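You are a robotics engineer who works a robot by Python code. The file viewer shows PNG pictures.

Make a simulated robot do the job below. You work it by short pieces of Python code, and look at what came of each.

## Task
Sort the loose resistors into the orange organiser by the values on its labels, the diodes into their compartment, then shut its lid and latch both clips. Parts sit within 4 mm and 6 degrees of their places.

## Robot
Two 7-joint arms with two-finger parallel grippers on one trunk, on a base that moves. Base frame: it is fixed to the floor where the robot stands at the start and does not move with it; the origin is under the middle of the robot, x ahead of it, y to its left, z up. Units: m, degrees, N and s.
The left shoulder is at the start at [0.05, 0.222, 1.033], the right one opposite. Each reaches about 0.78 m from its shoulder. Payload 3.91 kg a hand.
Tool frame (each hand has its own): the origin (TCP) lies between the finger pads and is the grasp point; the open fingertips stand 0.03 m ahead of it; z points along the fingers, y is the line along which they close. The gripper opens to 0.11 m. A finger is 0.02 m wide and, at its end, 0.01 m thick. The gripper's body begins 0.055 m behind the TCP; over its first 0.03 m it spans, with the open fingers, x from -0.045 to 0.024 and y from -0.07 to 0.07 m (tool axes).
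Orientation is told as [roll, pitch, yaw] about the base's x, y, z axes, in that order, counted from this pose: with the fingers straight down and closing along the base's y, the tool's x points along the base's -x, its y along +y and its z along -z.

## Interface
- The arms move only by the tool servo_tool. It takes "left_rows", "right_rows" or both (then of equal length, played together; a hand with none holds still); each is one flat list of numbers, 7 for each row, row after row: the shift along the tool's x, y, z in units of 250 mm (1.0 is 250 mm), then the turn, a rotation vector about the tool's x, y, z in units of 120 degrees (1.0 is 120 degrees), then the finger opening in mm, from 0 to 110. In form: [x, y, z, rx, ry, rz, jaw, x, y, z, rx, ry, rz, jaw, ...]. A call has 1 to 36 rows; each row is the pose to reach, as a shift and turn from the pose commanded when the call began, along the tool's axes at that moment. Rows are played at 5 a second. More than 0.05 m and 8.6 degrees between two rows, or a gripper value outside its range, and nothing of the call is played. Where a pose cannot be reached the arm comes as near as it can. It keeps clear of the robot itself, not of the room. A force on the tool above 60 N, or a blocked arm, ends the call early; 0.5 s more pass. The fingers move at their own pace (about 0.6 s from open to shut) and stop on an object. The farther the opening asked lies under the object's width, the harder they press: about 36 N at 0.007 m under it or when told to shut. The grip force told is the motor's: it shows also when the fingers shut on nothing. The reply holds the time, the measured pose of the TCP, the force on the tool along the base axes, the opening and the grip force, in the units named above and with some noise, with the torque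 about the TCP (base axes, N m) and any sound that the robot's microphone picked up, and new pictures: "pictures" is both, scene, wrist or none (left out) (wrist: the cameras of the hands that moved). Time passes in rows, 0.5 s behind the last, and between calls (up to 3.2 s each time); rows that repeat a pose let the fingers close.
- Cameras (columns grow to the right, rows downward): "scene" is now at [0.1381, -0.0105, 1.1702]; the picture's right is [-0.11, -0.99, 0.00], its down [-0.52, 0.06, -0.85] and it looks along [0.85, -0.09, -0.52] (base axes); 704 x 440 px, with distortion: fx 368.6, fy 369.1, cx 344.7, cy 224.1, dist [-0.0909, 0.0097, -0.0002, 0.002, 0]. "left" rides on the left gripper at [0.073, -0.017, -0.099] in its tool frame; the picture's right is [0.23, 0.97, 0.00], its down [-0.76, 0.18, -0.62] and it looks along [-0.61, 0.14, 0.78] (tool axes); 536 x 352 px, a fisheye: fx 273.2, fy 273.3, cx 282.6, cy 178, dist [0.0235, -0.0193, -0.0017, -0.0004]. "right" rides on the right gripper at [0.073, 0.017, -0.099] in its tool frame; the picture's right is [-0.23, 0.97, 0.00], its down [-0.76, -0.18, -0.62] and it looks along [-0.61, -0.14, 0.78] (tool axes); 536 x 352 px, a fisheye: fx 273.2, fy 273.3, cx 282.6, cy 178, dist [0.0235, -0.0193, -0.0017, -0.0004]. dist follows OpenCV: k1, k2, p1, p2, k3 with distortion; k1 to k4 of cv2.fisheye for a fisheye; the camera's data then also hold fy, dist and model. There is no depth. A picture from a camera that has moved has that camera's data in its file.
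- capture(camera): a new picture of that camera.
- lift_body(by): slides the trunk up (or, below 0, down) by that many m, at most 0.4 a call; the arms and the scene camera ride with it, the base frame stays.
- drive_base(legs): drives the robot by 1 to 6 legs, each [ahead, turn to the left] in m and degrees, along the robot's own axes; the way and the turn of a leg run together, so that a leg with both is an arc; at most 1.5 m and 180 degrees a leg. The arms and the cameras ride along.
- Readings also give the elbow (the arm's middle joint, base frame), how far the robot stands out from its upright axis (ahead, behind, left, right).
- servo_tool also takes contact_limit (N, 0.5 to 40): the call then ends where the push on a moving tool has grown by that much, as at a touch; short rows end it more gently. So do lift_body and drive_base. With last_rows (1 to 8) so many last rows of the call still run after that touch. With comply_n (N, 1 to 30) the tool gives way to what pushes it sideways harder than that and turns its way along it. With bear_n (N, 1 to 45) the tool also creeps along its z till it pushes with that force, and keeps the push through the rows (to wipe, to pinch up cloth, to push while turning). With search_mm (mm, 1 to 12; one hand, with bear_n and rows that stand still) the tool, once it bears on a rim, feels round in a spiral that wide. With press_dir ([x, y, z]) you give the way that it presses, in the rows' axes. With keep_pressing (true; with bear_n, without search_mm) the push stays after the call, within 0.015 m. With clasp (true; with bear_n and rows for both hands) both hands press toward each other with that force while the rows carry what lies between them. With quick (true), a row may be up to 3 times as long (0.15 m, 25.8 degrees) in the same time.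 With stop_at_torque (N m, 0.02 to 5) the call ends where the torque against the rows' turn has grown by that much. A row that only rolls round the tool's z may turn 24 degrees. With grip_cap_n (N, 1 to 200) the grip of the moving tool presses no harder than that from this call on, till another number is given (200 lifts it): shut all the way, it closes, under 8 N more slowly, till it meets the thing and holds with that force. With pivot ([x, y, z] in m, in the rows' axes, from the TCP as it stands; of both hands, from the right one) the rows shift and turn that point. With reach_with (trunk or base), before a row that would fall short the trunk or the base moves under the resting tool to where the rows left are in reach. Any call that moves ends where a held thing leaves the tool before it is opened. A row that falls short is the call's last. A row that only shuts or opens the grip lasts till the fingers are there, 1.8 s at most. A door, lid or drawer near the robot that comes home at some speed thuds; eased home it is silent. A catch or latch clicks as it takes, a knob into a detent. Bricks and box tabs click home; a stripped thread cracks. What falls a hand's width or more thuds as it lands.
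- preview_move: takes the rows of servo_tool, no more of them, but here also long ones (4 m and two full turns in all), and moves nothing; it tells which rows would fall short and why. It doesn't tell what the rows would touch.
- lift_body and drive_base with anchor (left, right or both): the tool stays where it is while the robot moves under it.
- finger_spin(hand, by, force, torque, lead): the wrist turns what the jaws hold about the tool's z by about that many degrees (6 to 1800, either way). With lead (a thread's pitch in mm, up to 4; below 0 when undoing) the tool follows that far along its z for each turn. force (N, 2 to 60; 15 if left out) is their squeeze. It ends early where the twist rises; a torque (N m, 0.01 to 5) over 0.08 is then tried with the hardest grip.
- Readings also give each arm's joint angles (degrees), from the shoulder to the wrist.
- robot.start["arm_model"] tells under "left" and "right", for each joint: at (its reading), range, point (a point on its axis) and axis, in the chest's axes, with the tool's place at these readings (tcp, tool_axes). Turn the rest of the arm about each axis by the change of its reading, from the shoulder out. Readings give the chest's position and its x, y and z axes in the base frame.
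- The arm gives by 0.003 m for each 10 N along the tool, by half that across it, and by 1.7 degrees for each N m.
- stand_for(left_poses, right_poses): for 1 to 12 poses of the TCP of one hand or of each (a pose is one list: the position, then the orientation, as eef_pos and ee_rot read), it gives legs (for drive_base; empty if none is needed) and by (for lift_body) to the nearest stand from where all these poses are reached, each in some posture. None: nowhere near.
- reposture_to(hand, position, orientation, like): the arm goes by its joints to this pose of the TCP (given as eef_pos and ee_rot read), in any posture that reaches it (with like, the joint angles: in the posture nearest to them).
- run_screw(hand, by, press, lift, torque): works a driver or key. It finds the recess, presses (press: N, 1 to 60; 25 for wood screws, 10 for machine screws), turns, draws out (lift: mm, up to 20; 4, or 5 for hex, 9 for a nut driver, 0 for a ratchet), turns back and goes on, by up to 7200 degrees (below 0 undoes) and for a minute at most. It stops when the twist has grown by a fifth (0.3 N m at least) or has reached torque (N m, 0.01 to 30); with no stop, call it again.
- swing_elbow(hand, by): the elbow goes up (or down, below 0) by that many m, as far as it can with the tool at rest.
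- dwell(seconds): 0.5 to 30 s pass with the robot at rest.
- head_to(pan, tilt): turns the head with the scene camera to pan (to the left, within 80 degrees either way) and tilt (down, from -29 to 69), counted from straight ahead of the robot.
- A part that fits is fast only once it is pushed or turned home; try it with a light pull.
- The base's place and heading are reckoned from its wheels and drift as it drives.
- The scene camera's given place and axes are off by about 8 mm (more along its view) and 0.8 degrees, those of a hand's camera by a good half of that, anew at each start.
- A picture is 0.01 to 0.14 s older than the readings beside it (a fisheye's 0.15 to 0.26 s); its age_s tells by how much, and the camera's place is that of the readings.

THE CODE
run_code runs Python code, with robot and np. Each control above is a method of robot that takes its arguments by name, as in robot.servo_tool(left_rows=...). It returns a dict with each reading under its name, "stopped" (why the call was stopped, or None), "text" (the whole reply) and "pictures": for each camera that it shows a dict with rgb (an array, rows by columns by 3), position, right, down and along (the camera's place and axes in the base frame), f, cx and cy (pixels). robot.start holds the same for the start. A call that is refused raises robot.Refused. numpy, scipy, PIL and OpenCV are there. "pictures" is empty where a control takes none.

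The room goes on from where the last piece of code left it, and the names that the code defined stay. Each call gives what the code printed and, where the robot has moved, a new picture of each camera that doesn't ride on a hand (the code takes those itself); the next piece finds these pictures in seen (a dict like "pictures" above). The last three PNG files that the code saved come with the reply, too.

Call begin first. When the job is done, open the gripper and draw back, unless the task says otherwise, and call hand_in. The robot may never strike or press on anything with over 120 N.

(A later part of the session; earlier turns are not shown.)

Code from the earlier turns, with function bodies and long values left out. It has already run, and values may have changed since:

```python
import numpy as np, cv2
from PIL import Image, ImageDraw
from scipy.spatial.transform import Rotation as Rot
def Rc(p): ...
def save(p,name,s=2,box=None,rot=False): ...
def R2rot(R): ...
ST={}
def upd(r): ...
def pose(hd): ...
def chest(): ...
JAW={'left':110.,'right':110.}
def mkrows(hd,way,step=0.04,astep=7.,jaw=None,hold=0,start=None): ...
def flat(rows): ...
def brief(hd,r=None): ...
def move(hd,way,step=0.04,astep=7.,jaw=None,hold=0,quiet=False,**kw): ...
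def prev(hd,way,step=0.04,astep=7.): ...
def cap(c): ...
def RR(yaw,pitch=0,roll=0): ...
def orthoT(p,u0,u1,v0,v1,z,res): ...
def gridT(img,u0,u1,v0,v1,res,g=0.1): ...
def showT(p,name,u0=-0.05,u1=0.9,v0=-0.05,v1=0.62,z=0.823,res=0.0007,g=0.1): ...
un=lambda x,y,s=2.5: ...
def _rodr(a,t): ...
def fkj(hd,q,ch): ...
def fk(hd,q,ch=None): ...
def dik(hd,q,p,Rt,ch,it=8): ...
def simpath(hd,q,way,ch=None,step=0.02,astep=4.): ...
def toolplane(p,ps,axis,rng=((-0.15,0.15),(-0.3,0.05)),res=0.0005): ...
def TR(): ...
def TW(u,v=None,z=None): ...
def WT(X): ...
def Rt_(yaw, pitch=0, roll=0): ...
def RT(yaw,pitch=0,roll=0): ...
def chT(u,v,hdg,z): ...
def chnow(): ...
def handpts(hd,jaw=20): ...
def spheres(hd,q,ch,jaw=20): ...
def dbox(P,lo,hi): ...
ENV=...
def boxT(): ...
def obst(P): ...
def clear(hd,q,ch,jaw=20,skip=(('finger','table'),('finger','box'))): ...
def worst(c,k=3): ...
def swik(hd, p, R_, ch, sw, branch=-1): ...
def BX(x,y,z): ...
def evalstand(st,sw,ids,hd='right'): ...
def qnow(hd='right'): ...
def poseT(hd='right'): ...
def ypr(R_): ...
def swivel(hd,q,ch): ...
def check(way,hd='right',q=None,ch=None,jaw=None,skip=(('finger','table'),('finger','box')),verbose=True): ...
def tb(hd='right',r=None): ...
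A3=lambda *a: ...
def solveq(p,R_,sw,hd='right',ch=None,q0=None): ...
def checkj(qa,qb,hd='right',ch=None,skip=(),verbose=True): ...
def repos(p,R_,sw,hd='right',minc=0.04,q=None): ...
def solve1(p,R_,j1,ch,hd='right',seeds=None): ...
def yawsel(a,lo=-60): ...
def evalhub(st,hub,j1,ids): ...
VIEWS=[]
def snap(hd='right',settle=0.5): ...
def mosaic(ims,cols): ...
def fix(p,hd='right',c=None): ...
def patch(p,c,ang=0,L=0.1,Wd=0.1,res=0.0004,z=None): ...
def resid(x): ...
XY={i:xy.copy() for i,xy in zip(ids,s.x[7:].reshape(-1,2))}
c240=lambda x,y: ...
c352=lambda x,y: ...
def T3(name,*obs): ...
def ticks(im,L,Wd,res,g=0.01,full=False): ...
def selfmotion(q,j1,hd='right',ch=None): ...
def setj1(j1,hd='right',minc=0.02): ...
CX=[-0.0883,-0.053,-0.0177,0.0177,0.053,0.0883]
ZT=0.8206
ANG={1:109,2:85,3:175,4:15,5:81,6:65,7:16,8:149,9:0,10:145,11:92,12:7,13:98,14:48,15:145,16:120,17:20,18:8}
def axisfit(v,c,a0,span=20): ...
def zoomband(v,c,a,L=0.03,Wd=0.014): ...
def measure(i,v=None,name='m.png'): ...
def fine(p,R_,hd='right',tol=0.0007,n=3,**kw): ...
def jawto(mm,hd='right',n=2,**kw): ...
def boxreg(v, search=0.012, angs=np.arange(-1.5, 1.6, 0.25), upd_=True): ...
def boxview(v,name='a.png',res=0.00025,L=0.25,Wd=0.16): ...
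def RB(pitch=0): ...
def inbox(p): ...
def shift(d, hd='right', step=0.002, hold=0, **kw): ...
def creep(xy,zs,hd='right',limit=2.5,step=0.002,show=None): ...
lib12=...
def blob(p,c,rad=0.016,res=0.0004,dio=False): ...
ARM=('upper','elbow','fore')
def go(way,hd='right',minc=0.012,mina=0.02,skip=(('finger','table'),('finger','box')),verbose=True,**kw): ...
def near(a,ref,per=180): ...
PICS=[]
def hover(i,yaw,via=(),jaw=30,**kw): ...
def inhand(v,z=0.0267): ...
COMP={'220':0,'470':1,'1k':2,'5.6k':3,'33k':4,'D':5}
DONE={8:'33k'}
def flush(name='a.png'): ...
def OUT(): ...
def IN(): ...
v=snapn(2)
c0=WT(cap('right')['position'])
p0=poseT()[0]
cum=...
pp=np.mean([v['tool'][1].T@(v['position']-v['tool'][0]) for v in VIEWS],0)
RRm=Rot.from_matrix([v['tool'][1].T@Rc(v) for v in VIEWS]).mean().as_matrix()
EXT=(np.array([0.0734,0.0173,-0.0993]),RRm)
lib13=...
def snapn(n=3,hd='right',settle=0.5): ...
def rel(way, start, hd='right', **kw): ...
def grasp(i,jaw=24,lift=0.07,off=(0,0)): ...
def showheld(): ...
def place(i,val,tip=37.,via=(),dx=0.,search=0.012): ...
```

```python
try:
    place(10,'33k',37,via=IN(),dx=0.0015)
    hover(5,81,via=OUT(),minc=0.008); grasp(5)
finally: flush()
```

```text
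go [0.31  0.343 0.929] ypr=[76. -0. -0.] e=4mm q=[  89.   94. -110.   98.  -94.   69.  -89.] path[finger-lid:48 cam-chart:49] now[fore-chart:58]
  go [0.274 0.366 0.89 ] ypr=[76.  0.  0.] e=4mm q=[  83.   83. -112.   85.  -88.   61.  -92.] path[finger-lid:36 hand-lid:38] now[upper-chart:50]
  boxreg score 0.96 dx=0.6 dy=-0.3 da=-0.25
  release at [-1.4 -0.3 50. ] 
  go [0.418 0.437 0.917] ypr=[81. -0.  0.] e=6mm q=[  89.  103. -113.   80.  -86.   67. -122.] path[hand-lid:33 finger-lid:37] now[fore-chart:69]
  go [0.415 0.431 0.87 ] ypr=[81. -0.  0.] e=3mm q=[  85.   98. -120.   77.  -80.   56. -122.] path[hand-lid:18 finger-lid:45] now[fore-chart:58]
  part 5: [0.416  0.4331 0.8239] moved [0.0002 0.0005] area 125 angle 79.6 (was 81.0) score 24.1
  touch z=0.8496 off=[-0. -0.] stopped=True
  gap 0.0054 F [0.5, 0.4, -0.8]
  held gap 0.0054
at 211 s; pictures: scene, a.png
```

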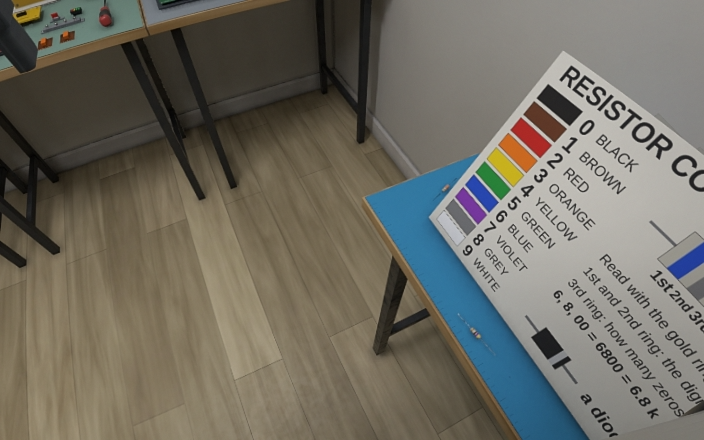

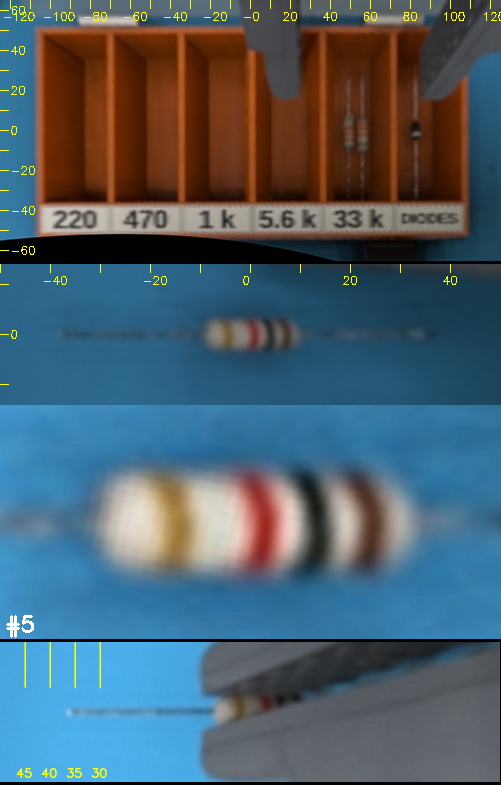

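```python
lib14=r'''
def score(way,q,hd='right',jaw=None):
    qq,err,c,m,W=check(way,hd,q=q,jaw=jaw,verbose=False)
    ca=min(v for k,v in W.items() if k[0] in ARM)
    return min(ca,0.06)+min(m,14)*0.002-(1 if err>0.003 else 0)-err,ca,m,err
def prep(way,hd='right',cands=(45,60,75,90,105,120),need=0.04,jaw=None):
    q=qnow(hd); s0=score(way,q,hd,jaw)
    if s0[1]>=need and s0[2]>=9 and s0[3]<0.003: return
    best=(s0[0]+0.004,None,s0)
    for j1 in cands:
        qq=selfmotion(q,j1,hd)[-1]
        if np.abs(qq-q).max()<5 or checkj(q,qq,hd,verbose=False)<0.02: continue
        s=score(way,qq,hd,jaw)
        if s[0]>best[0]: best=(s[0],qq,s)
    print('  prep',np.round(s0,3),'->',None if best[1] is None else best[1].round(0),np.round(best[2],3))
    if best[1] is not None:
        p,R_=poseT(hd)
        r=upd(robot.reposture_to(hand=hd,position=[float(x) for x in TW(p)],orientation=[float(x) for x in R2rot(TR()@R_)],like=[float(x) for x in best[1]]))
        print('   now',qnow(hd).round(0),'chz',ST['chest position'][2])
def trunkup():
    left=ST['trunk travel left (down, up)'][1]
    if left>0.014:
        r=upd(robot.lift_body(by=float(left-0.005),anchor='right')); print('  trunk up',left,ST['chest position'][2],r['stopped'])
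def hover(i,yaw,via=(),jaw=30,**kw):
    R_=Rt_(near(ANG[i],yaw))
    if via: go(list(via)+[(A3(*XY[i],0.92),R_)],jaw=jaw,astep=8,**kw)
    prep([(A3(*XY[i],ZT+0.03),R_)],jaw=jaw)
    go([(A3(*XY[i],ZT+0.047),R_)],jaw=jaw,hold=1,step=0.02,**kw)
    v,im=measure(i,name=None); PICS.append(im); return v
_place=place
def put(i,val,tip=37.,via=(),dx=0.,search=0.012):
    if via: go(list(via),astep=8)
    trunkup(); k=COMP[val]
    prep([(BX(CX[k],0.007,0.1),RB()),(BX(CX[k],0.007,0.05),)])
    _place(i,val,tip,(),dx,search)
'''
open('lib14.py','w').write(lib14); exec(lib14)
print(ST['chest position'],ST['trunk travel left (down, up)'])
try:
    put(5,'1k',36.5,via=IN())
    go(OUT(),jaw=30)
    hover(6,-115,via=[(A3(0.44,0.36,0.935),Rt_(-40))]); grasp(6)
finally: flush()
```

```text
[0.4406, -0.6099, 1.2258] [-0.469, 0.014]
  go [0.313 0.35  0.931] ypr=[76. -0. -1.] e=5mm q=[  82.   95. -102.   98.  -92.   70.  -90.] path[hand-lid:35 finger-lid:48] now[fore-chart:58]
  prep [ 0.051  0.023 44.183  0.   ] -> [ 105.   96. -123.   98.  -94.   73.  -90.] [ 0.072  0.044 21.187  0.   ]
   now [  83.   95. -102.   98.  -92.   71.  -90.] chz 1.22
  go [0.203 0.38  0.884] ypr=[76. -0. -0.] e=5mm q=[  76.   70. -100.   69.  -86.   67.  -94.] path[upper-chart:27 finger-lid:37] now[upper-chart:22]
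  boxreg score 0.98 dx=3.3 dy=-0.3 da=0.00
  release at [-1.4  0.5 52.6] 
  go [0.412 0.371 0.94 ] ypr=[60.  0.  0.] e=5mm q=[  81.  111. -101.  101.  -90.   70.  -88.] path[upper-chart:32 finger-lid:36] now[fore-chart:68]
  go [0.401 0.325 0.916] ypr=[-115.    0.    0.] e=4mm q=[  81.  112. -106.  110.  -96.   66.   98.] path[hand-rib:30 fore-chart:40] now[fore-chart:39]
  prep [ 0.052  0.024 29.817  0.   ] -> None [ 0.052  0.024 29.817  0.   ]
  go [0.403 0.324 0.867] ypr=[-115.    0.    0.] e=1mm q=[  78.  107. -112.  106.  -97.   56.   98.] path[fore-chart:27 fore-rib:27] now[fore-chart:26]
  part 6: [0.4018 0.3236 0.8239] moved [-0.0011 -0.0007] area 135 angle 62.0 (was 65.0) score 26.9
  touch z=0.8501 off=[0.1 0.1] stopped=True
  gap 0.0052 F [-0.1, -0.6, 0.2]
  held gap 0.0052
at 239 s; pictures: scene, a.png
```

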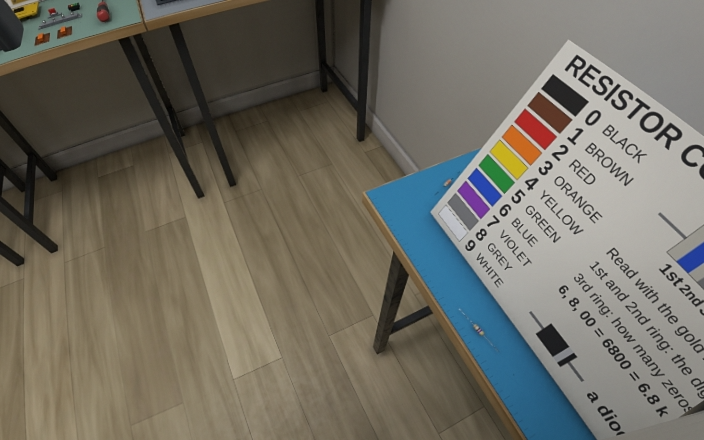

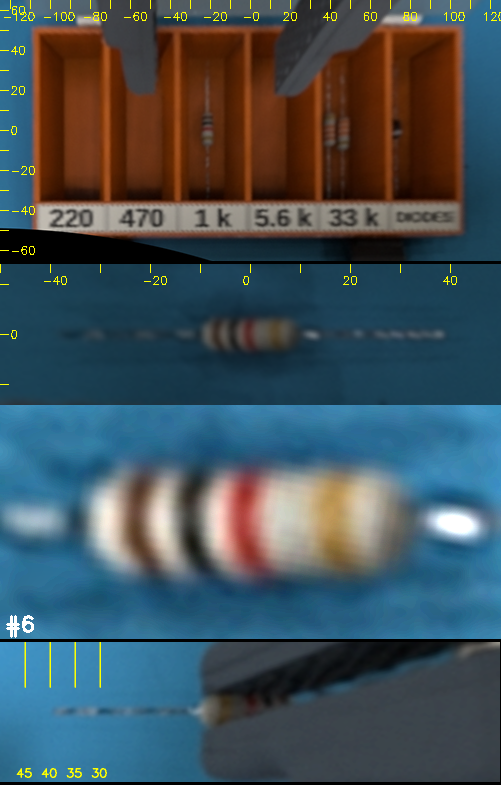

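```python
lib15=r'''
def trunkup(th=0.01):
    left=ST['trunk travel left (down, up)'][1]
    if left>th:
        r=upd(robot.lift_body(by=float(left-0.003),anchor='right')); print('  trunk up',left,ST['chest position'][2],r['stopped'])
def swingto(qq,hd='right'):
    ch=chnow(); dz=fk(hd,qq,ch)[2][3][2]-fk(hd,qnow(hd),ch)[2][3][2]
    if abs(dz)<0.008: print('   swing too small',round(dz,4)); return
    r=upd(robot.swing_elbow(hand=hd,by=float(dz))); print('   swung',round(dz,3),qnow(hd).round(0),'chz',ST['chest position'][2],r['stopped'] or '')
def setj1(j1,hd='right'):
    q=qnow(hd); qq=selfmotion(q,j1,hd)[-1]
    assert checkj(q,qq,hd,verbose=False)>0.02
    swingto(qq,hd)
def prep(way,hd='right',cands=(45,60,75,90,105,120),need=0.04,jaw=None):
    q=qnow(hd); s0=score(way,q,hd,jaw)
    if s0[1]>=need and s0[2]>=9 and s0[3]<0.003: return
    best=(s0[0]+0.004,None,s0); ch=chnow()
    for j1 in cands:
        path=selfmotion(q,j1,hd); qq=path[-1]
        if np.abs(qq-q).max()<5 or checkj(q,qq,hd,verbose=False)<0.02: continue
        dz=np.diff([fk(hd,a,ch)[2][3][2] for a in path])
        if not((dz>=-1e-4).all() or (dz<=1e-4).all()) or abs(dz.sum())<0.008: continue
        s=score(way,qq,hd,jaw)
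        if s[0]>best[0]: best=(s[0],qq,s)
    print('  prep',np.round(s0,3),'->',None if best[1] is None else best[1].round(0),np.round(best[2],3))
    if best[1] is not None: swingto(best[1],hd)
'''
open('lib15.py','w').write(lib15); exec(lib15)
print(ST['chest position'],ST['trunk travel left (down, up)'])
trunkup()
go([(A3(0.48,0.36,0.94),Rt_(-20))],astep=8)
setj1(102); trunkup()
check(IN()+[(BX(CX[2],0.007,0.1),RB()),(BX(CX[2],0.007,0.05),)]);
check(IN()+[(BX(CX[0],0.007,0.1),RB()),(BX(CX[0],0.007,0.05),)]);
```

```text
[0.441, -0.611, 1.2126] [-0.454, 0.028]
  trunk up 0.028 1.2354 None
  go [0.48  0.36  0.941] ypr=[-20.   0.  -0.] e=1mm q=[  75.  121. -104.  104.  -88.   62.  -15.] path[hand-rib:32 fore-chart:48] now[fore-chart:74]
   swung -0.069 [  99.  125. -113.  104.  -99.   76.  -16.] chz 1.2331 
  sim q=[  86.   67. -122.   67.  -76.   57.  -96.] sw=120 err=0.0000 limit J2:22 | hand-lid:32 finger-lid:33 cam-rib:41 upper-chart:46
  sim q=[  79.   51. -116.   41.  -67.   63. -107.] sw=121 err=0.0000 limit J2:22 | elbow-chart:21 upper-chart:24 fore-chart:26 hand-lid:32
at 244 s; pictures: scene
```

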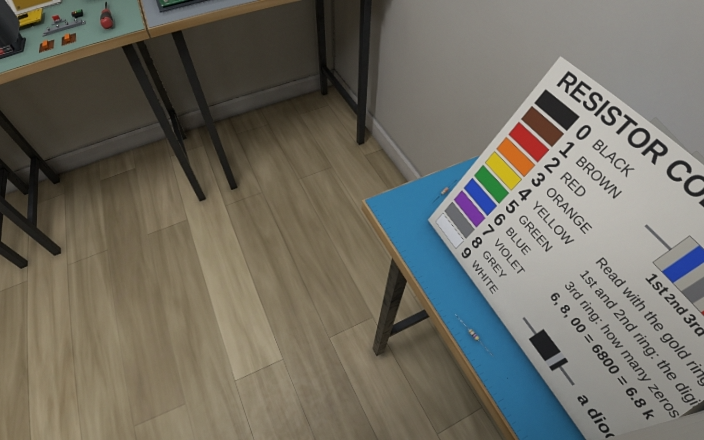

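```python
HUB=A3(0.48,0.37,0.94)
def tohub(yaw=0,j1=None,frombox=True,jaw=None):
    way=(OUT() if frombox else [])+[(HUB,Rt_(yaw))]
    go(way,astep=8,**({} if jaw is None else {'jaw':jaw})); trunkup()
    if j1 is not None and abs(qnow()[0]-j1)>5: setj1(j1)
def trunkup(th=0.01):
    left=ST['trunk travel left (down, up)'][1]
    if left>th:
        r=upd(robot.lift_body(by=float(left-0.003),anchor='both')); print('  trunk up',left,ST['chest position'][2],r['stopped'])
try:
    put(6,'1k',39,via=IN(),dx=0.002)
    tohub(-20,75,jaw=30)
    hover(11,-88,via=[(A3(0.55,0.34,0.93),Rt_(-60))]); grasp(11)
finally: flush()
```

```text
go [0.318 0.342 0.926] ypr=[76. -0. -0.] e=5mm q=[  94.   96. -116.   99.  -94.   69.  -88.] path[finger-lid:47 cam-chart:47] now[fore-chart:55]
  go [0.204 0.38  0.893] ypr=[76.  0.  0.] e=5mm q=[  84.   70. -113.   69.  -81.   62.  -95.] path[finger-lid:34 hand-lid:36] now[upper-chart:46]
  boxreg score 0.97 dx=-0.9 dy=-0.3 da=0.25
  release at [ 0.6  3.1 52.6] stopped
  go [0.482 0.37  0.94 ] ypr=[-20.   0.  -0.] e=2mm q=[  98.  124. -111.  102.  -97.   77.  -17.] path[finger-lid:37 cam-rib:39] now[fore-chart:65]
  trunk up 0.012 1.2372 None
   swung 0.061 [  76.  119. -104.  101.  -88.   63.  -17.] chz 1.2347 
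  go [0.594 0.276 0.92 ] ypr=[-89.  -0.  -0.] e=1mm q=[  67.  139. -117.  116.  -91.   45.   44.] path[fore-chart:57 hand-chart:66] now[fore-chart:57]
  go [0.59  0.278 0.867] ypr=[-88.   0.   0.] e=4mm q=[  67.  129. -126.  111.  -95.   34.   50.] path[fore-chart:57 hand-chart:71] now[fore-chart:60]
  part 11: [0.5927 0.2754 0.8233] moved [-0.0009 -0.0012] area 38 angle 94.0 (was 92.0) score 32.6
  touch z=0.8498 off=[ 2.  -0.6] stopped=True
  gap 0.0043 F [-0.8, 0.5, -0.1]
  held gap 0.0044
at 275 s; pictures: scene, a.png
```

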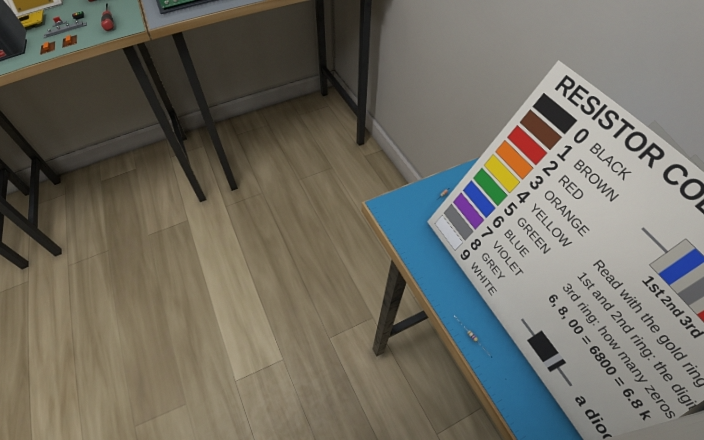

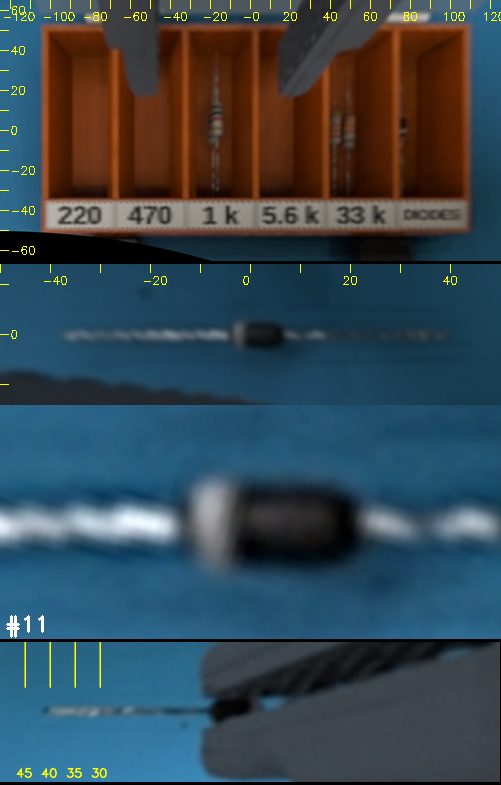

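```python
def lookbox(x,y=0.02,z=0.085,jaw=60,pitch=0,res=0.00015,L=0.12,n=3,zpl=None):
    go([(BX(x,y,z),RB(pitch))],jaw=jaw,hold=0,verbose=False); v=snapn(n)
    im=patch(v,BX(x,0.005,0),ENV['box_a'],L,0.115,res,z=ZT+0.007 if zpl is None else zpl)[0]
    im=np.clip(255*(im/255.*1.6)**0.8,0,255).astype(np.uint8); return v,im
try:
    go([(A3(0.56,0.34,0.93),Rt_(-60))]); tohub(-20,100,frombox=False)
    put(11,'D',41,via=IN(),dx=0.002)
    prep([(BX(CX[2],0.007,0.1),RB()),(BX(CX[2],0.007,0.07),)])
    v,im=lookbox(CX[2]+0.01,0.015); Image.fromarray(im).save('b.png')
finally: flush()
```

```text
go [0.559 0.338 0.93 ] ypr=[-60.   0.   0.] e=2mm q=[  64.  129. -108.  106.  -82.   48.   14.] path[fore-chart:58 hand-chart:67] now[fore-chart:79]
  go [0.481 0.372 0.938] ypr=[-20.  -0.  -0.] e=3mm q=[  64.  118. -100.  100.  -83.   56.  -17.] path[fore-chart:79 hand-rib:84] now[fore-chart:85]
   swung -0.082 [ 100.  124. -114.  101.  -99.   76.  -17.] chz 1.2354 
  go [0.318 0.344 0.932] ypr=[76. -0. -0.] e=2mm q=[ 102.   96. -124.   98.  -95.   69.  -89.] path[finger-lid:47 cam-chart:48] now[fore-chart:59]
  go [0.308 0.359 0.889] ypr=[76.  0.  0.] e=1mm q=[  96.   89. -128.   90.  -89.   58.  -92.] path[finger-lid:33 hand-lid:34] now[fore-chart:58]
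  boxreg score 0.87 dx=1.5 dy=0.6 da=-0.75
  release at [-0.2 -1.5 49.3]
at 291 s; pictures: scene, b.png, a.png
```

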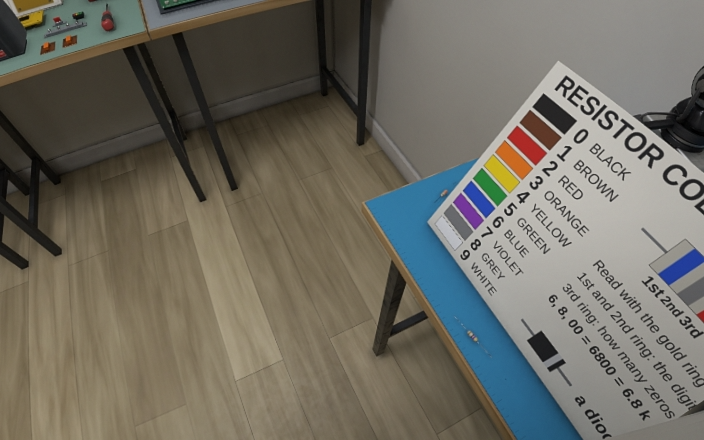

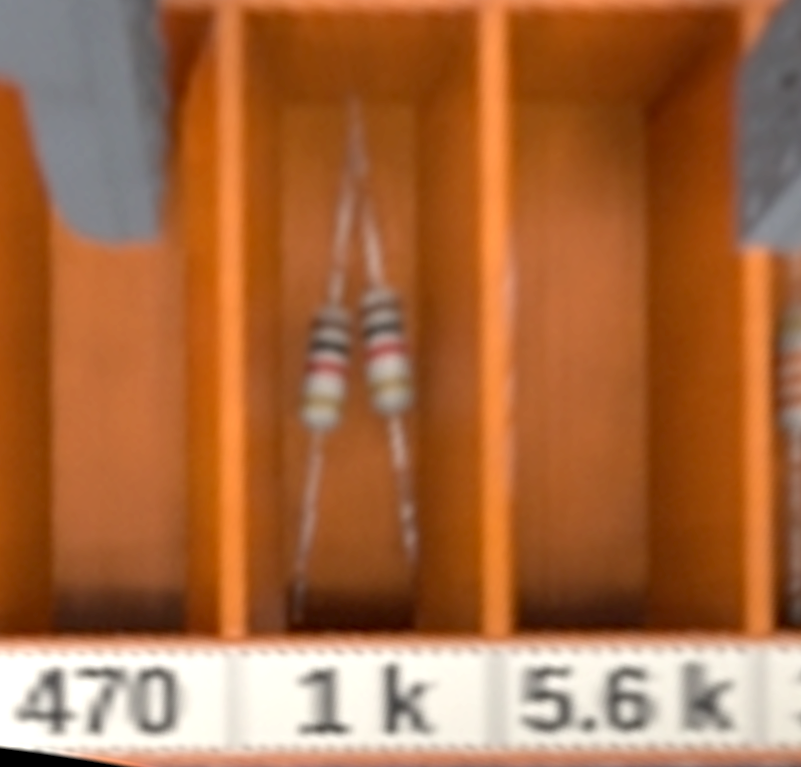

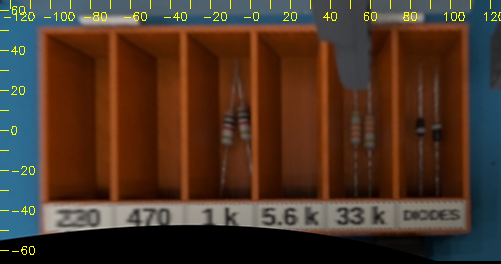

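```python
tohub(-20,None,jaw=30)
XY[17]=A3(0.603,0.068); XY[18]=A3(0.285,0.028); XY[1]=A3(0.04,0.145); XY[4]=A3(0.236,0.498)
q=qnow(); QS={j:selfmotion(q,j)[-1] for j in (30,45,60,75,90,105)}
def tryw(nm,way):
    res=[]
    for j,qq in QS.items():
        q2,err,c,m,W=check(way,q=qq,jaw=24,verbose=False); res.append((min(min(v for k,v in W.items() if k[0] in ARM),0.06)+min(m,14)*0.002-(1 if err>0.003 else 0)-err,j,err,m,q2,W))
    b=max(res,key=lambda t:t[0]); print(nm,'J1',b[1],f'err {b[2]:.3f} lim {b[3]:.0f}',b[4].round(0),worst(b[5],3))
for i,yaw,roll in [(13,-82,0),(14,48,0),(14,-132,0),(15,-35,0),(16,-60,0),(17,20,0),(17,-160,0),(12,7,8),(12,7,0),(9,0,8)]:
    R_=Rt_(yaw,0,roll); via=[(A3(0.6,0.33,0.95),Rt_((yaw-20)/2))] if XY[i][1]<0.25 else []
    tip=A3(*XY[i],ZT); tryw(f'{i} {yaw}',via+[(tip-0.03*R_[:,2]+[0,0,0.1],R_),(tip-0.03*R_[:,2],)])
print(Rt_(0,0,8)[:,2])
```

```text
go [0.48  0.372 0.94 ] ypr=[-20.   0.   0.] e=2mm q=[  99.  123. -114.  100.  -98.   74.  -17.] path[finger-lid:36 cam-rib:46] now[fore-chart:68]
13 -82 J1 75 err 0.000 lim 12 [  97.  128. -135.   62.  -74.   54.   -4.] cam-wall:68 fore-chart:84 hand-table:85
14 48 J1 30 err 0.000 lim 1 [  81.  138. -138.   81.  -68.   39. -135.] hand-table:85 hand-rib:87 fore-chart:92
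14 -132 J1 60 err 0.000 lim 3 [  77.  135. -140.   81.  -61.   35.   42.] hand-table:85 fore-chart:87 hand-rib:87
15 -35 J1 75 err 0.038 lim 0 [  62.  136. -147.  103.  -55.   11.  -56.] hand-cap:50 finger-cap:70 fore-chart:81
16 -60 J1 30 err 0.000 lim 5 [   4.  106. -113.  127.  -43.  -27.  -13.] hand-cap:20 hand-chart:48 finger-cap:50
17 20 J1 45 err 0.139 lim 0 [  72.  145. -147.  139. -164.   35.  -11.] cam-chart:-10 finger-cap:12 hand-chart:26
17 -160 J1 45 err 0.086 lim 0 [  13.   96. -127.  137.  -34.  -46.   75.] finger-cap:18 cam-cap:33 hand-chart:39
12 7 J1 105 err 0.000 lim 15 [ 126.  125. -128.   38.  -95.   62. -104.] hand-wall:45 finger-wall:67 fore-chart:72
12 7 J1 105 err 0.008 lim 5 [ 146.  114. -142.   10.  -95.   71. -117.] upper-chart:26 hand-wall:32 elbow-chart:33
9 0 J1 30 err 0.000 lim 31 [  42.   89. -110.   46.  -32.   39.  -84.] hand-wall:8 cam-wall:27 finger-wall:28
[ 0.      0.1392 -0.9903]
at 295 s; pictures: scene
```

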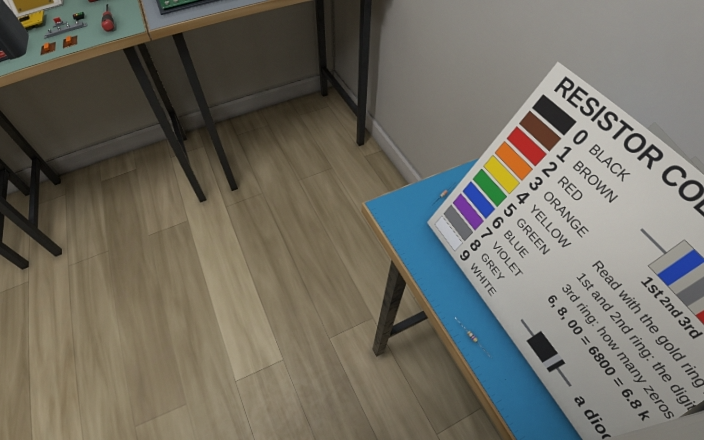

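```python
try:
    setj1(75)
    hover(13,-82,via=[(A3(0.6,0.38,0.93),Rt_(-50))]); grasp(13)
finally: flush()
```

```text
swung 0.056 [  74.  119. -104.  101.  -88.   62.  -17.] chz 1.2353 
  go [0.709 0.403 0.919] ypr=[-82.   0.  -0.] e=3mm q=[  81.  132. -119.   72.  -71.   59.   -2.] path[cam-wall:68 fore-chart:83] now[fore-wall:124]
  go [0.713 0.401 0.87 ] ypr=[-82.   0.   0.] e=3mm q=[  89.  128. -130.   66.  -71.   54.   -3.] path[cam-wall:66 hand-table:102] now[fore-wall:125]
  part 13: [0.7119 0.3969 0.8239] moved [ 0.     -0.0047] area 75 angle 99.7 (was 98.0) score 23.4
  touch z=0.8508 off=[ 1.2 -0. ] stopped=True
  gap 0.0049 F [-0.6, -0.2, -0.6]
  held gap 0.0049
at 308 s; pictures: scene, a.png
```

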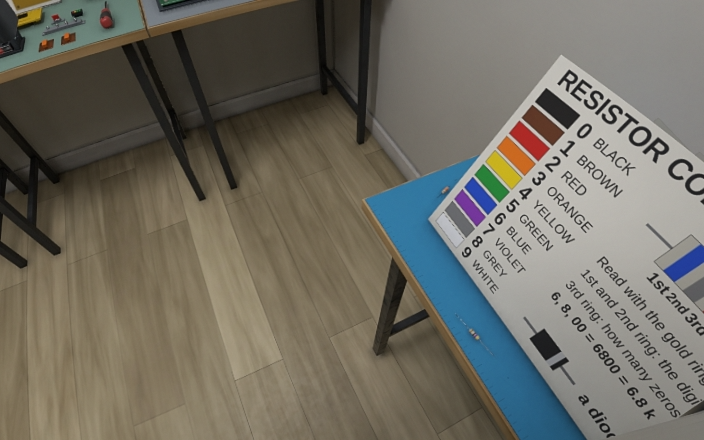

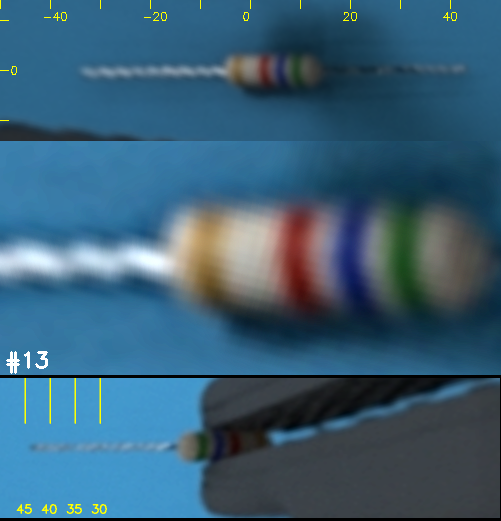

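```python
lib12=lib12.replace("    m=(b<bg*0.5).astype(np.uint8)\n","    m=(b<bg*0.5).astype(np.uint8)\n    m=cv2.morphologyEx(m,cv2.MORPH_OPEN,cv2.getStructuringElement(cv2.MORPH_ELLIPSE,(5,5)))\n    m=cv2.morphologyEx(m,cv2.MORPH_CLOSE,cv2.getStructuringElement(cv2.MORPH_ELLIPSE,(13,13)))\n")
exec(lib12[:lib12.index("ARM=(")])
lib16=r'''
def _place(i,val,tip=37.,via=(),dx=0.,search=0.012):
    k=COMP[val]; y=0.0072+(tip-37.)/1000; x=CX[k]+dx; high=abs(dx)>0.0028
    go([(BX(x,min(y,0.007),0.1),RB()),(BX(x,min(y,0.007),0.068),)],hold=0)
    v=snapn(2); boxreg(v,search=search)
    if np.linalg.norm(inbox(v['tool'][0])[:2]-[x,min(y,0.007)])>0.005:
        rel([(BX(x,min(y,0.007),0.068),RB())],v['tool']); v=snapn(2); boxreg(v,search=search)
    rel([(BX(x,y,0.062),RB())],v['tool'],step=0.002)
    r=shift([0,0,-0.0045 if high else -0.011],step=0.0015,contact_limit=2.5)
    pb=inbox(poseT()[0]); print('  release at',((pb-[x,y,0])*1000).round(1),'stopped' if r['stopped'] else '')
    if r['stopped'] and pb[2]>0.053 and not high: PICS.append(boxview(snapn(1),None,0.0005,0.25,0.13)); raise RuntimeError('touch on rim')
    if r['stopped'] and high: shift([0,0,0.001])
    jawto(max(ST['right_finger_gap']*1000+3.6,7),n=3)
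    shift([0,0,0.02],step=0.005)
    go([(BX(CX[k]+0.008,0.012,0.092),RB())],jaw=50,hold=0,verbose=False)
    v=snapn(2); im=boxview(v,None,0.0005,0.25,0.13); PICS.append(np.clip(255*(im/255.*1.4)**0.85,0,255).astype(np.uint8)); DONE[i]=val
'''
open('lib16.py','w').write(lib16); exec(lib16)
try:
    go([(A3(0.6,0.38,0.93),Rt_(-50))]); tohub(-20,100,frombox=False)
    put(13,'5.6k',44,via=IN(),dx=-0.0062)
    tohub(0,100,jaw=30)
finally: flush()
```

```text
go [0.6   0.38  0.929] ypr=[-50.  -0.  -0.] e=1mm q=[  75.  130. -112.   93.  -80.   57.   -9.] path[cam-wall:74 fore-chart:124] now[fore-chart:124]
  go [0.481 0.37  0.941] ypr=[-20.   0.   0.] e=2mm q=[  72.  120. -101.  102.  -86.   61.  -17.] path[fore-chart:81 hand-rib:84] now[fore-chart:80]
   swung -0.069 [  99.  124. -112.  102.  -98.   76.  -17.] chz 1.2308 
  go [0.315 0.341 0.93 ] ypr=[75. -0. -0.] e=3mm q=[  94.   96. -115.  100.  -94.   70.  -88.] path[finger-lid:47 cam-chart:47] now[fore-chart:54]
  go [0.233 0.374 0.889] ypr=[75.  0.  0.] e=2mm q=[  85.   75. -115.   76.  -83.   60.  -93.] path[finger-lid:36 hand-lid:38] now[upper-chart:53]
  boxreg score 0.98 dx=1.8 dy=0.0 da=0.50
  release at [-0.6 -2.2 59.5] 
  go [0.479 0.37  0.938] ypr=[-0.  0. -0.] e=2mm q=[  88.  122. -109.  101.  -93.   70.  -37.] path[finger-lid:36 hand-lid:48] now[fore-chart:73]
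   swung -0.029 [  99.  124. -112.  102.  -98.   77.  -37.] chz 1.2309
at 326 s; pictures: scene, a.png
```

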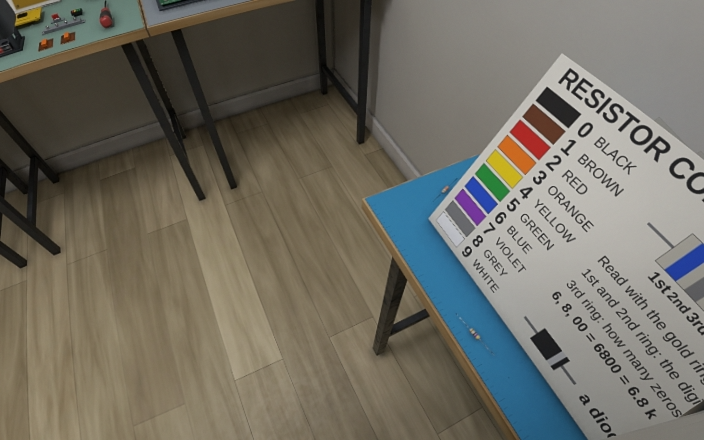

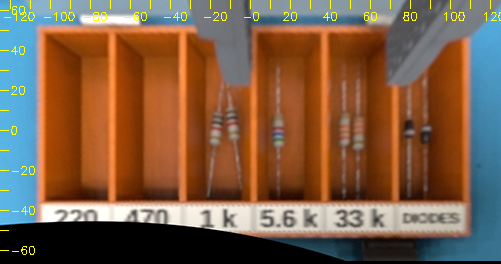

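```python
lib17=r'''
def tpose(i,yaw,roll,back,pitch=0):
    R_=Rt_(near(ANG[i],yaw),pitch,roll); c=A3(*XY[i],ZT+0.003)
    return c-(0.027+back)*R_[:,2],R_
def hover2(i,yaw,roll,via=(),jaw=30,**kw):
    p,R_=tpose(i,yaw,roll,0.075)
    go(list(via)+[(p,R_)],jaw=jaw,astep=8,**kw)
    prep([tpose(i,yaw,roll,0.0)],jaw=jaw,cands=(30,45,60,75,90,105,120))
    go([tpose(i,yaw,roll,0.019)],jaw=jaw,hold=1,step=0.02,**kw)
    v,im=measure(i,name=None); PICS.append(im); return v
def grasp2(i,yaw,roll,jaw=14,lift=0.07,**kw):
    JAW['right']=float(jaw); p,R_=tpose(i,yaw,roll,0.012)
    r=rel([(p,R_)],poseT(),hold=2)
    r=shift(R_[:,2]*0.017,step=0.001,contact_limit=2.5)
    p1=poseT()[0]; d=R_.T@(p1-tpose(i,yaw,roll,0)[0]); print(f'  touch off(tool)={(d*1000).round(1)} stopped={bool(r["stopped"])}')
    assert r['stopped'] and d[2]>-0.0048
    r=jawto(0,n=3,grip_cap_n=15); print('  gap',ST['right_finger_gap'],'F',ST['right_force'])
    shift(-R_[:,2]*0.012,step=0.004)
    go([(p1-R_[:,2]*lift,)],step=0.02,hold=0,verbose=False,minc=0.003)
    showheld()
'''
open('lib17.py','w').write(lib17); exec(lib17)
try:
    hover2(12,7,7,via=[(A3(0.6,0.41,0.94),Rt_(7,0,4))]); grasp2(12,7,7)
finally: flush()
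```

```text
go [0.711 0.471 0.925] ypr=[7. 0. 7.] e=1mm q=[ 104.  128. -111.   55.  -90.   70.  -96.] path[hand-wall:52 finger-wall:72] now[fore-wall:79]
  go [0.712 0.479 0.87 ] ypr=[ 7. -0.  7.] e=1mm q=[ 114.  125. -123.   45.  -90.   64. -100.] path[hand-wall:45 finger-wall:65] now[fore-wall:72]
  part 12: [0.7096 0.4838 0.8239] moved [-0.0009  0.    ] area 126 angle 4.6 (was 7.0) score 19.2
  touch off(tool)=[ 1.  -1.9 -1.5] stopped=True
  gap 0.0049 F [0.5, 0.6, -0.2]
  held gap 0.0052
at 338 s; pictures: scene, a.png
```

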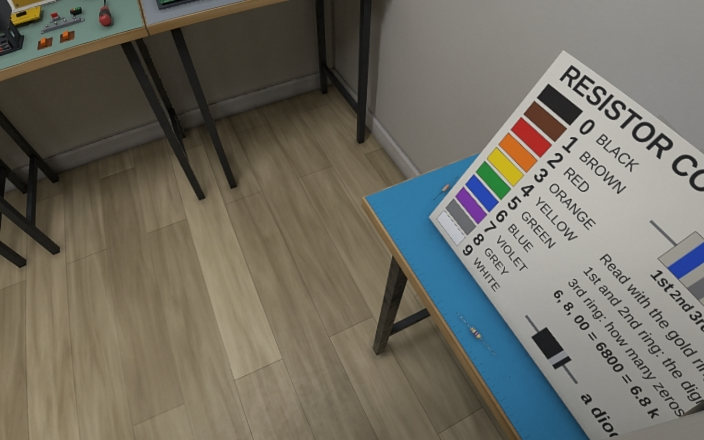

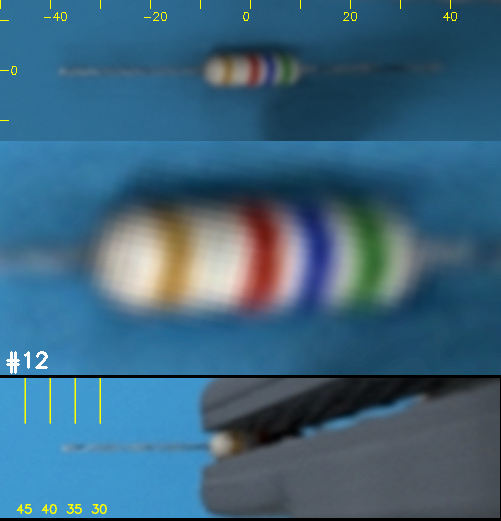

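```python
try:
    go([(A3(0.6,0.41,0.94),Rt_(7,0,3))]); tohub(0,100,frombox=False)
    put(12,'5.6k',38,via=IN(),dx=0.0062)
    tohub(0,None,jaw=30)
finally: flush()
q=qnow(); QS={j:selfmotion(q,j)[-1] for j in (20,30,45,60,75,90,105)}
for yaw in (0,-180):
    rl=10 if yaw==0 else -10
    for j,qq in QS.items():
        print(yaw,j,end=''); check(([(HUB,Rt_(-90))] if yaw else [])+[tpose(9,yaw,rl,0.075),tpose(9,yaw,rl,0)],q=qq,jaw=20)
```

```text
go [0.599 0.411 0.942] ypr=[ 7. -0.  3.] e=3mm q=[  94.  133. -108.   89.  -94.   72.  -66.] path[hand-wall:62 fore-wall:87] now[fore-wall:127]
  go [0.479 0.37  0.941] ypr=[ 0.  0. -0.] e=2mm q=[  92.  123. -108.  102.  -94.   74.  -37.] path[fore-chart:68 hand-rib:82] now[fore-chart:69]
  trunk up 0.015 1.234 None
   swung -0.02 [ 100.  124. -113.  101.  -98.   77.  -38.] chz 1.2354 
  go [0.319 0.344 0.929] ypr=[76.  0.  0.] e=1mm q=[  95.   97. -115.  100.  -94.   70.  -89.] path[finger-lid:47 cam-chart:47] now[fore-chart:55]
  go [0.245 0.368 0.893] ypr=[76.  0. -0.] e=5mm q=[  87.   77. -117.   80.  -84.   61.  -92.] path[finger-lid:36 hand-lid:38] now[upper-chart:56]
  boxreg score 0.99 dx=1.5 dy=0.0 da=0.00
  release at [-0.3  1.6 55.3] stopped
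  go [0.482 0.37  0.939] ypr=[ 0.  0. -0.] e=3mm q=[  93.  122. -112.  101.  -95.   71.  -37.] path[finger-lid:35 hand-lid:47] now[fore-chart:71]
0 20  sim q=[ 32.  91. -99.  50. -35.  36. -81.] sw=155 err=0.0000 limit J2:30 | hand-wall:11 finger-wall:30 cam-wall:31 fore-wall:42
0 30  sim q=[  41.   91. -108.   50.  -35.   36.  -81.] sw=155 err=0.0000 limit J2:31 | hand-wall:11 finger-wall:30 cam-wall:31 fore-wall:42
0 45  sim q=[  55.   91. -121.   50.  -37.   36.  -81.] sw=154 err=0.0000 limit J3:26 | hand-wall:11 finger-wall:30 cam-wall:31 fore-wall:42
0 60  sim q=[  72.   92. -137.   50.  -39.   37.  -80.] sw=153 err=0.0000 limit J3:10 | hand-wall:11 finger-wall:30 cam-wall:31 fore-wall:42
0 75  sim q=[  85.   92. -147.   50.  -41.   37.  -79.] sw=150 err=0.0088 limit J3:0 | hand-wall:9 finger-wall:28 cam-wall:30 fore-wall:41
0 90  sim q=[ 108.   99. -147.   52.  -62.   43.  -72.] sw=126 err=0.0900 limit J3:0 | hand-wall:-8 finger-wall:5 cam-wall:15 fore-wall:31
0 105  sim q=[ 135.  112. -147.   51.  -96.   57.  -68.] sw=96 err=0.0353 limit J3:0 | hand-wall:1 finger-wall:17 cam-wall:22 fore-wall:37
-180 20  sim q=[-23.  92. -48.  50. -30.  35.  96.] sw=159 err=0.0000 limit J2:26 | hand-wall:11 finger-wall:30 fore-wall:42 upper-chart:64
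-180 30  sim q=[  2.  91. -70.  50. -33.  35.  98.] sw=157 err=0.0000 limit J2:28 | hand-wall:11 finger-wall:30 fore-wall:42 upper-chart:63
-180 45  sim q=[ 30.  91. -97.  50. -35.  36.  99.] sw=156 err=0.0000 limit J2:30 | hand-wall:11 finger-wall:30 fore-wall:42 upper-chart:63
-180 60  sim q=[  56.   91. -122.   50.  -37.   36.   99.] sw=154 err=0.0000 limit J3:25 | hand-wall:11 finger-wall:30 fore-wall:42 upper-chart:63
-180 75  sim q=[  84.   92. -147.   50.  -41.   37.  101.] sw=151 err=0.0020 limit J3:0 | hand-wall:10 finger-wall:29 fore-wall:42 upper-chart:62
-180 90  sim q=[ 121.  105. -147.   51.  -77.   49.  112.] sw=111 err=0.0863 limit J3:0 | hand-wall:-9 finger-wall:3 fore-wall:31 cam-wall:52
-180 105  sim q=[ 144.  118. -144.   50. -109.   64.  110.] sw=83 err=0.0000 limit J3:3 | hand-wall:11 finger-wall:30 upper-chart:31 elbow-chart:39
at 357 s; pictures: scene, a.png
```

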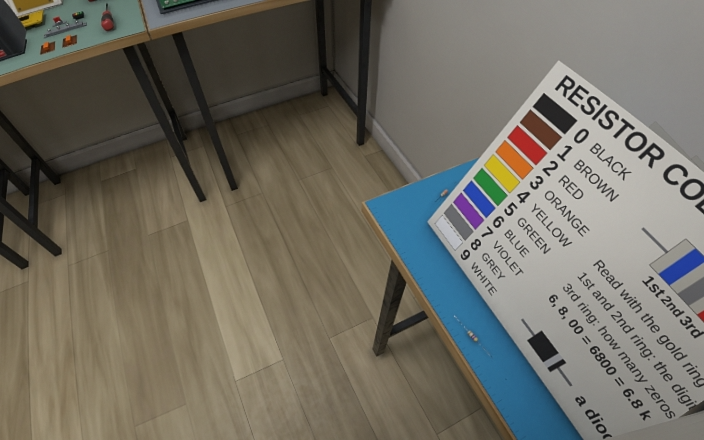

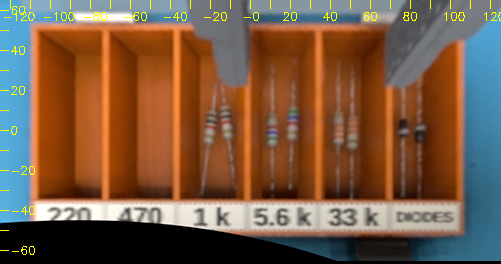

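```python
try:
    setj1(45)
    go([tpose(9,0,10,0.075)],jaw=24)
    r=go([tpose(9,0,10,0.019)],jaw=24,hold=1,step=0.01,minc=0.008,contact_limit=4); print(r['stopped'])
    v,im=measure(9,name=None); PICS.append(im); save(v,'right.png',2,rot=True,box=(0,0,536,240))
    assert not r['stopped']
    grasp2(9,0,10,jaw=13)
finally: flush()
```

```text
swung 0.098 [ 46. 117. -91. 101. -74.  47. -40.] chz 1.2391 
  go [0.541 0.503 0.926] ypr=[-0. -0. 10.] e=3mm q=[  52.  107. -100.   68.  -62.   44.  -65.] path[hand-wall:24 finger-wall:41] now[fore-wall:57]
  go [0.542 0.515 0.868] ypr=[-0. -0. 10.] e=1mm q=[  53.   96. -113.   55.  -46.   38.  -76.] path[hand-wall:14 finger-wall:31] now[fore-wall:45]
None
  part 9: [0.5413 0.5219 0.8239] moved [-0.0015 -0.0008] area 129 angle -2.2 (was 0.0) score 20.8
  touch off(tool)=[-1.2 -0.1 -2.2] stopped=True
  gap 0.0052 F [0.4, -0.3, -0.1]
  held gap 0.0052
at 371 s; pictures: scene, right.png, a.png
```

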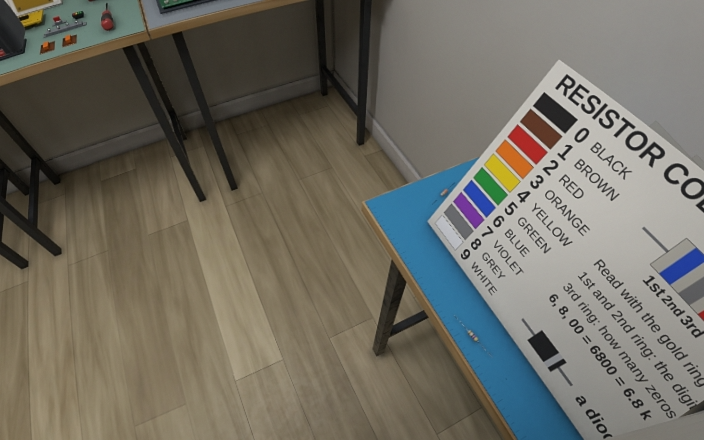

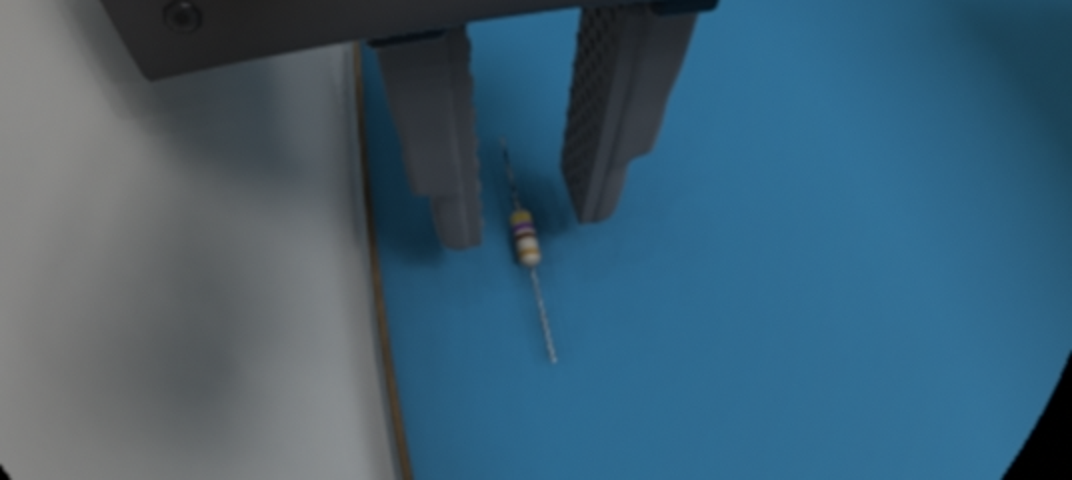

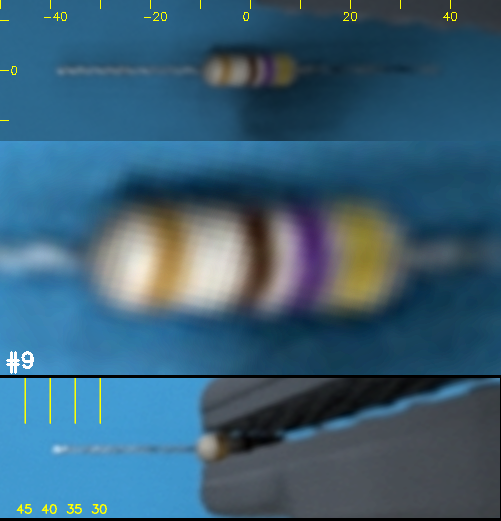

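```python
lib16=lib16.replace("-0.0045 if high","-0.0035 if high"); exec(lib16)
try:
    tohub(0,105,frombox=False)
    put(9,'470',40,via=IN(),dx=-0.0062)
    tohub(-20,None,jaw=30)
finally: flush()
```

```text
go [0.476 0.371 0.939] ypr=[-0.  0. -0.] e=4mm q=[ 42. 116. -88. 101. -74.  46. -39.] path[hand-wall:41 cam-wall:59] now[fore-chart:92]
   swung -0.13 [ 102.  123. -115.  101.  -99.   77.  -37.] chz 1.2356 
  go [0.324 0.342 0.929] ypr=[76. -0.  0.] e=4mm q=[  99.   98. -120.  100.  -95.   69.  -89.] path[finger-lid:47 cam-chart:47] now[fore-chart:54]
  prep [ 0.068  0.04  24.998  0.   ] -> None [ 0.068  0.04  24.998  0.   ]
  go [0.166 0.387 0.89 ] ypr=[76.  0.  0.] e=3mm q=[  84.   60. -118.   57.  -73.   61. -100.] path[finger-lid:36 hand-lid:38] now[upper-chart:48]
  boxreg score 0.98 dx=2.7 dy=0.6 da=0.25
  release at [-3.7  3.3 56. ] 
  go [0.483 0.371 0.942] ypr=[-20.   0.  -0.] e=4mm q=[  96.  123. -114.  100.  -97.   73.  -17.] path[finger-lid:35 cam-rib:45] now[fore-chart:71]
at 390 s; pictures: scene, a.png
```

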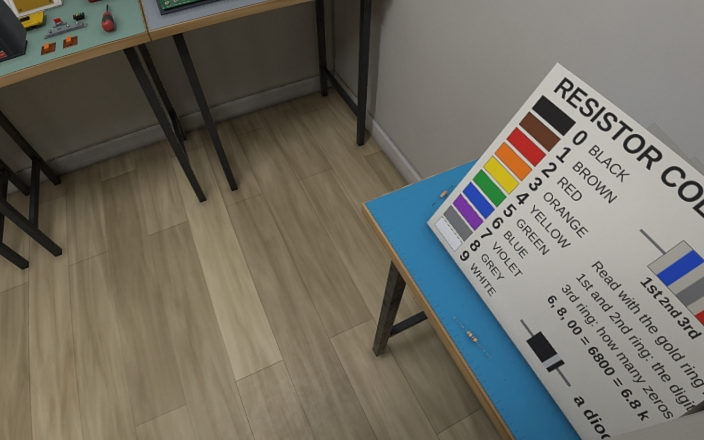

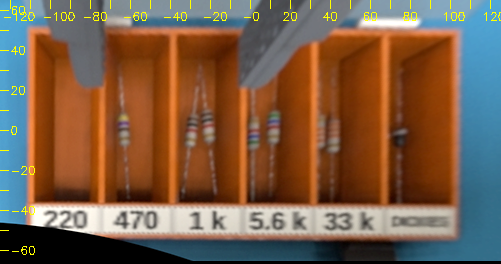

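```python
go([(A3(0.58,0.35,0.97),Rt_(-20))])
r=upd(robot.drive_base(legs=[[0,-42]],anchor='right')); tb('right',r); trunkup()
ch=chnow(); print(ch[0],np.degrees(np.arctan2(ch[1][1,0],ch[1][0,0])),ch[0]+ch[1]@[0.05,-0.222,0])
v=snapn(); showT(v,'a.png',0.35,0.85,0.0,0.6,res=0.0007)
for i in (14,15,16):
    b=blob(v,(*XY[i],ZT+0.0033),rad=0.022); print(i,XY[i],None if b is None else b[0])
```

```text
go [0.577 0.349 0.97 ] ypr=[-20.  -0.   0.] e=3mm q=[  92.  139. -106.  104.  -95.   76.  -31.] path[fore-chart:74 hand-rib:88] now[fore-chart:105]
  t=397.8 T=[0.589  0.3476 0.9695] ypr=[-20.8  -0.2   0.1] F=[0.1 0.1 0.4] gap=0.0301 gf=0.2 q=[  93.   67. -110.   88.  -88.   73.  -18.] sw=103 chz=1.242 
[ 0.4585 -0.2456  1.2422] 119.91351010808243 [ 0.626  -0.0915  1.2422]
14 [0.748  0.3079] None
15 [0.7374 0.1987] [0.7428 0.1947 0.8239]
16 [0.6186 0.1486] [0.622  0.1463 0.8239]
at 398 s; pictures: scene, a.png
```

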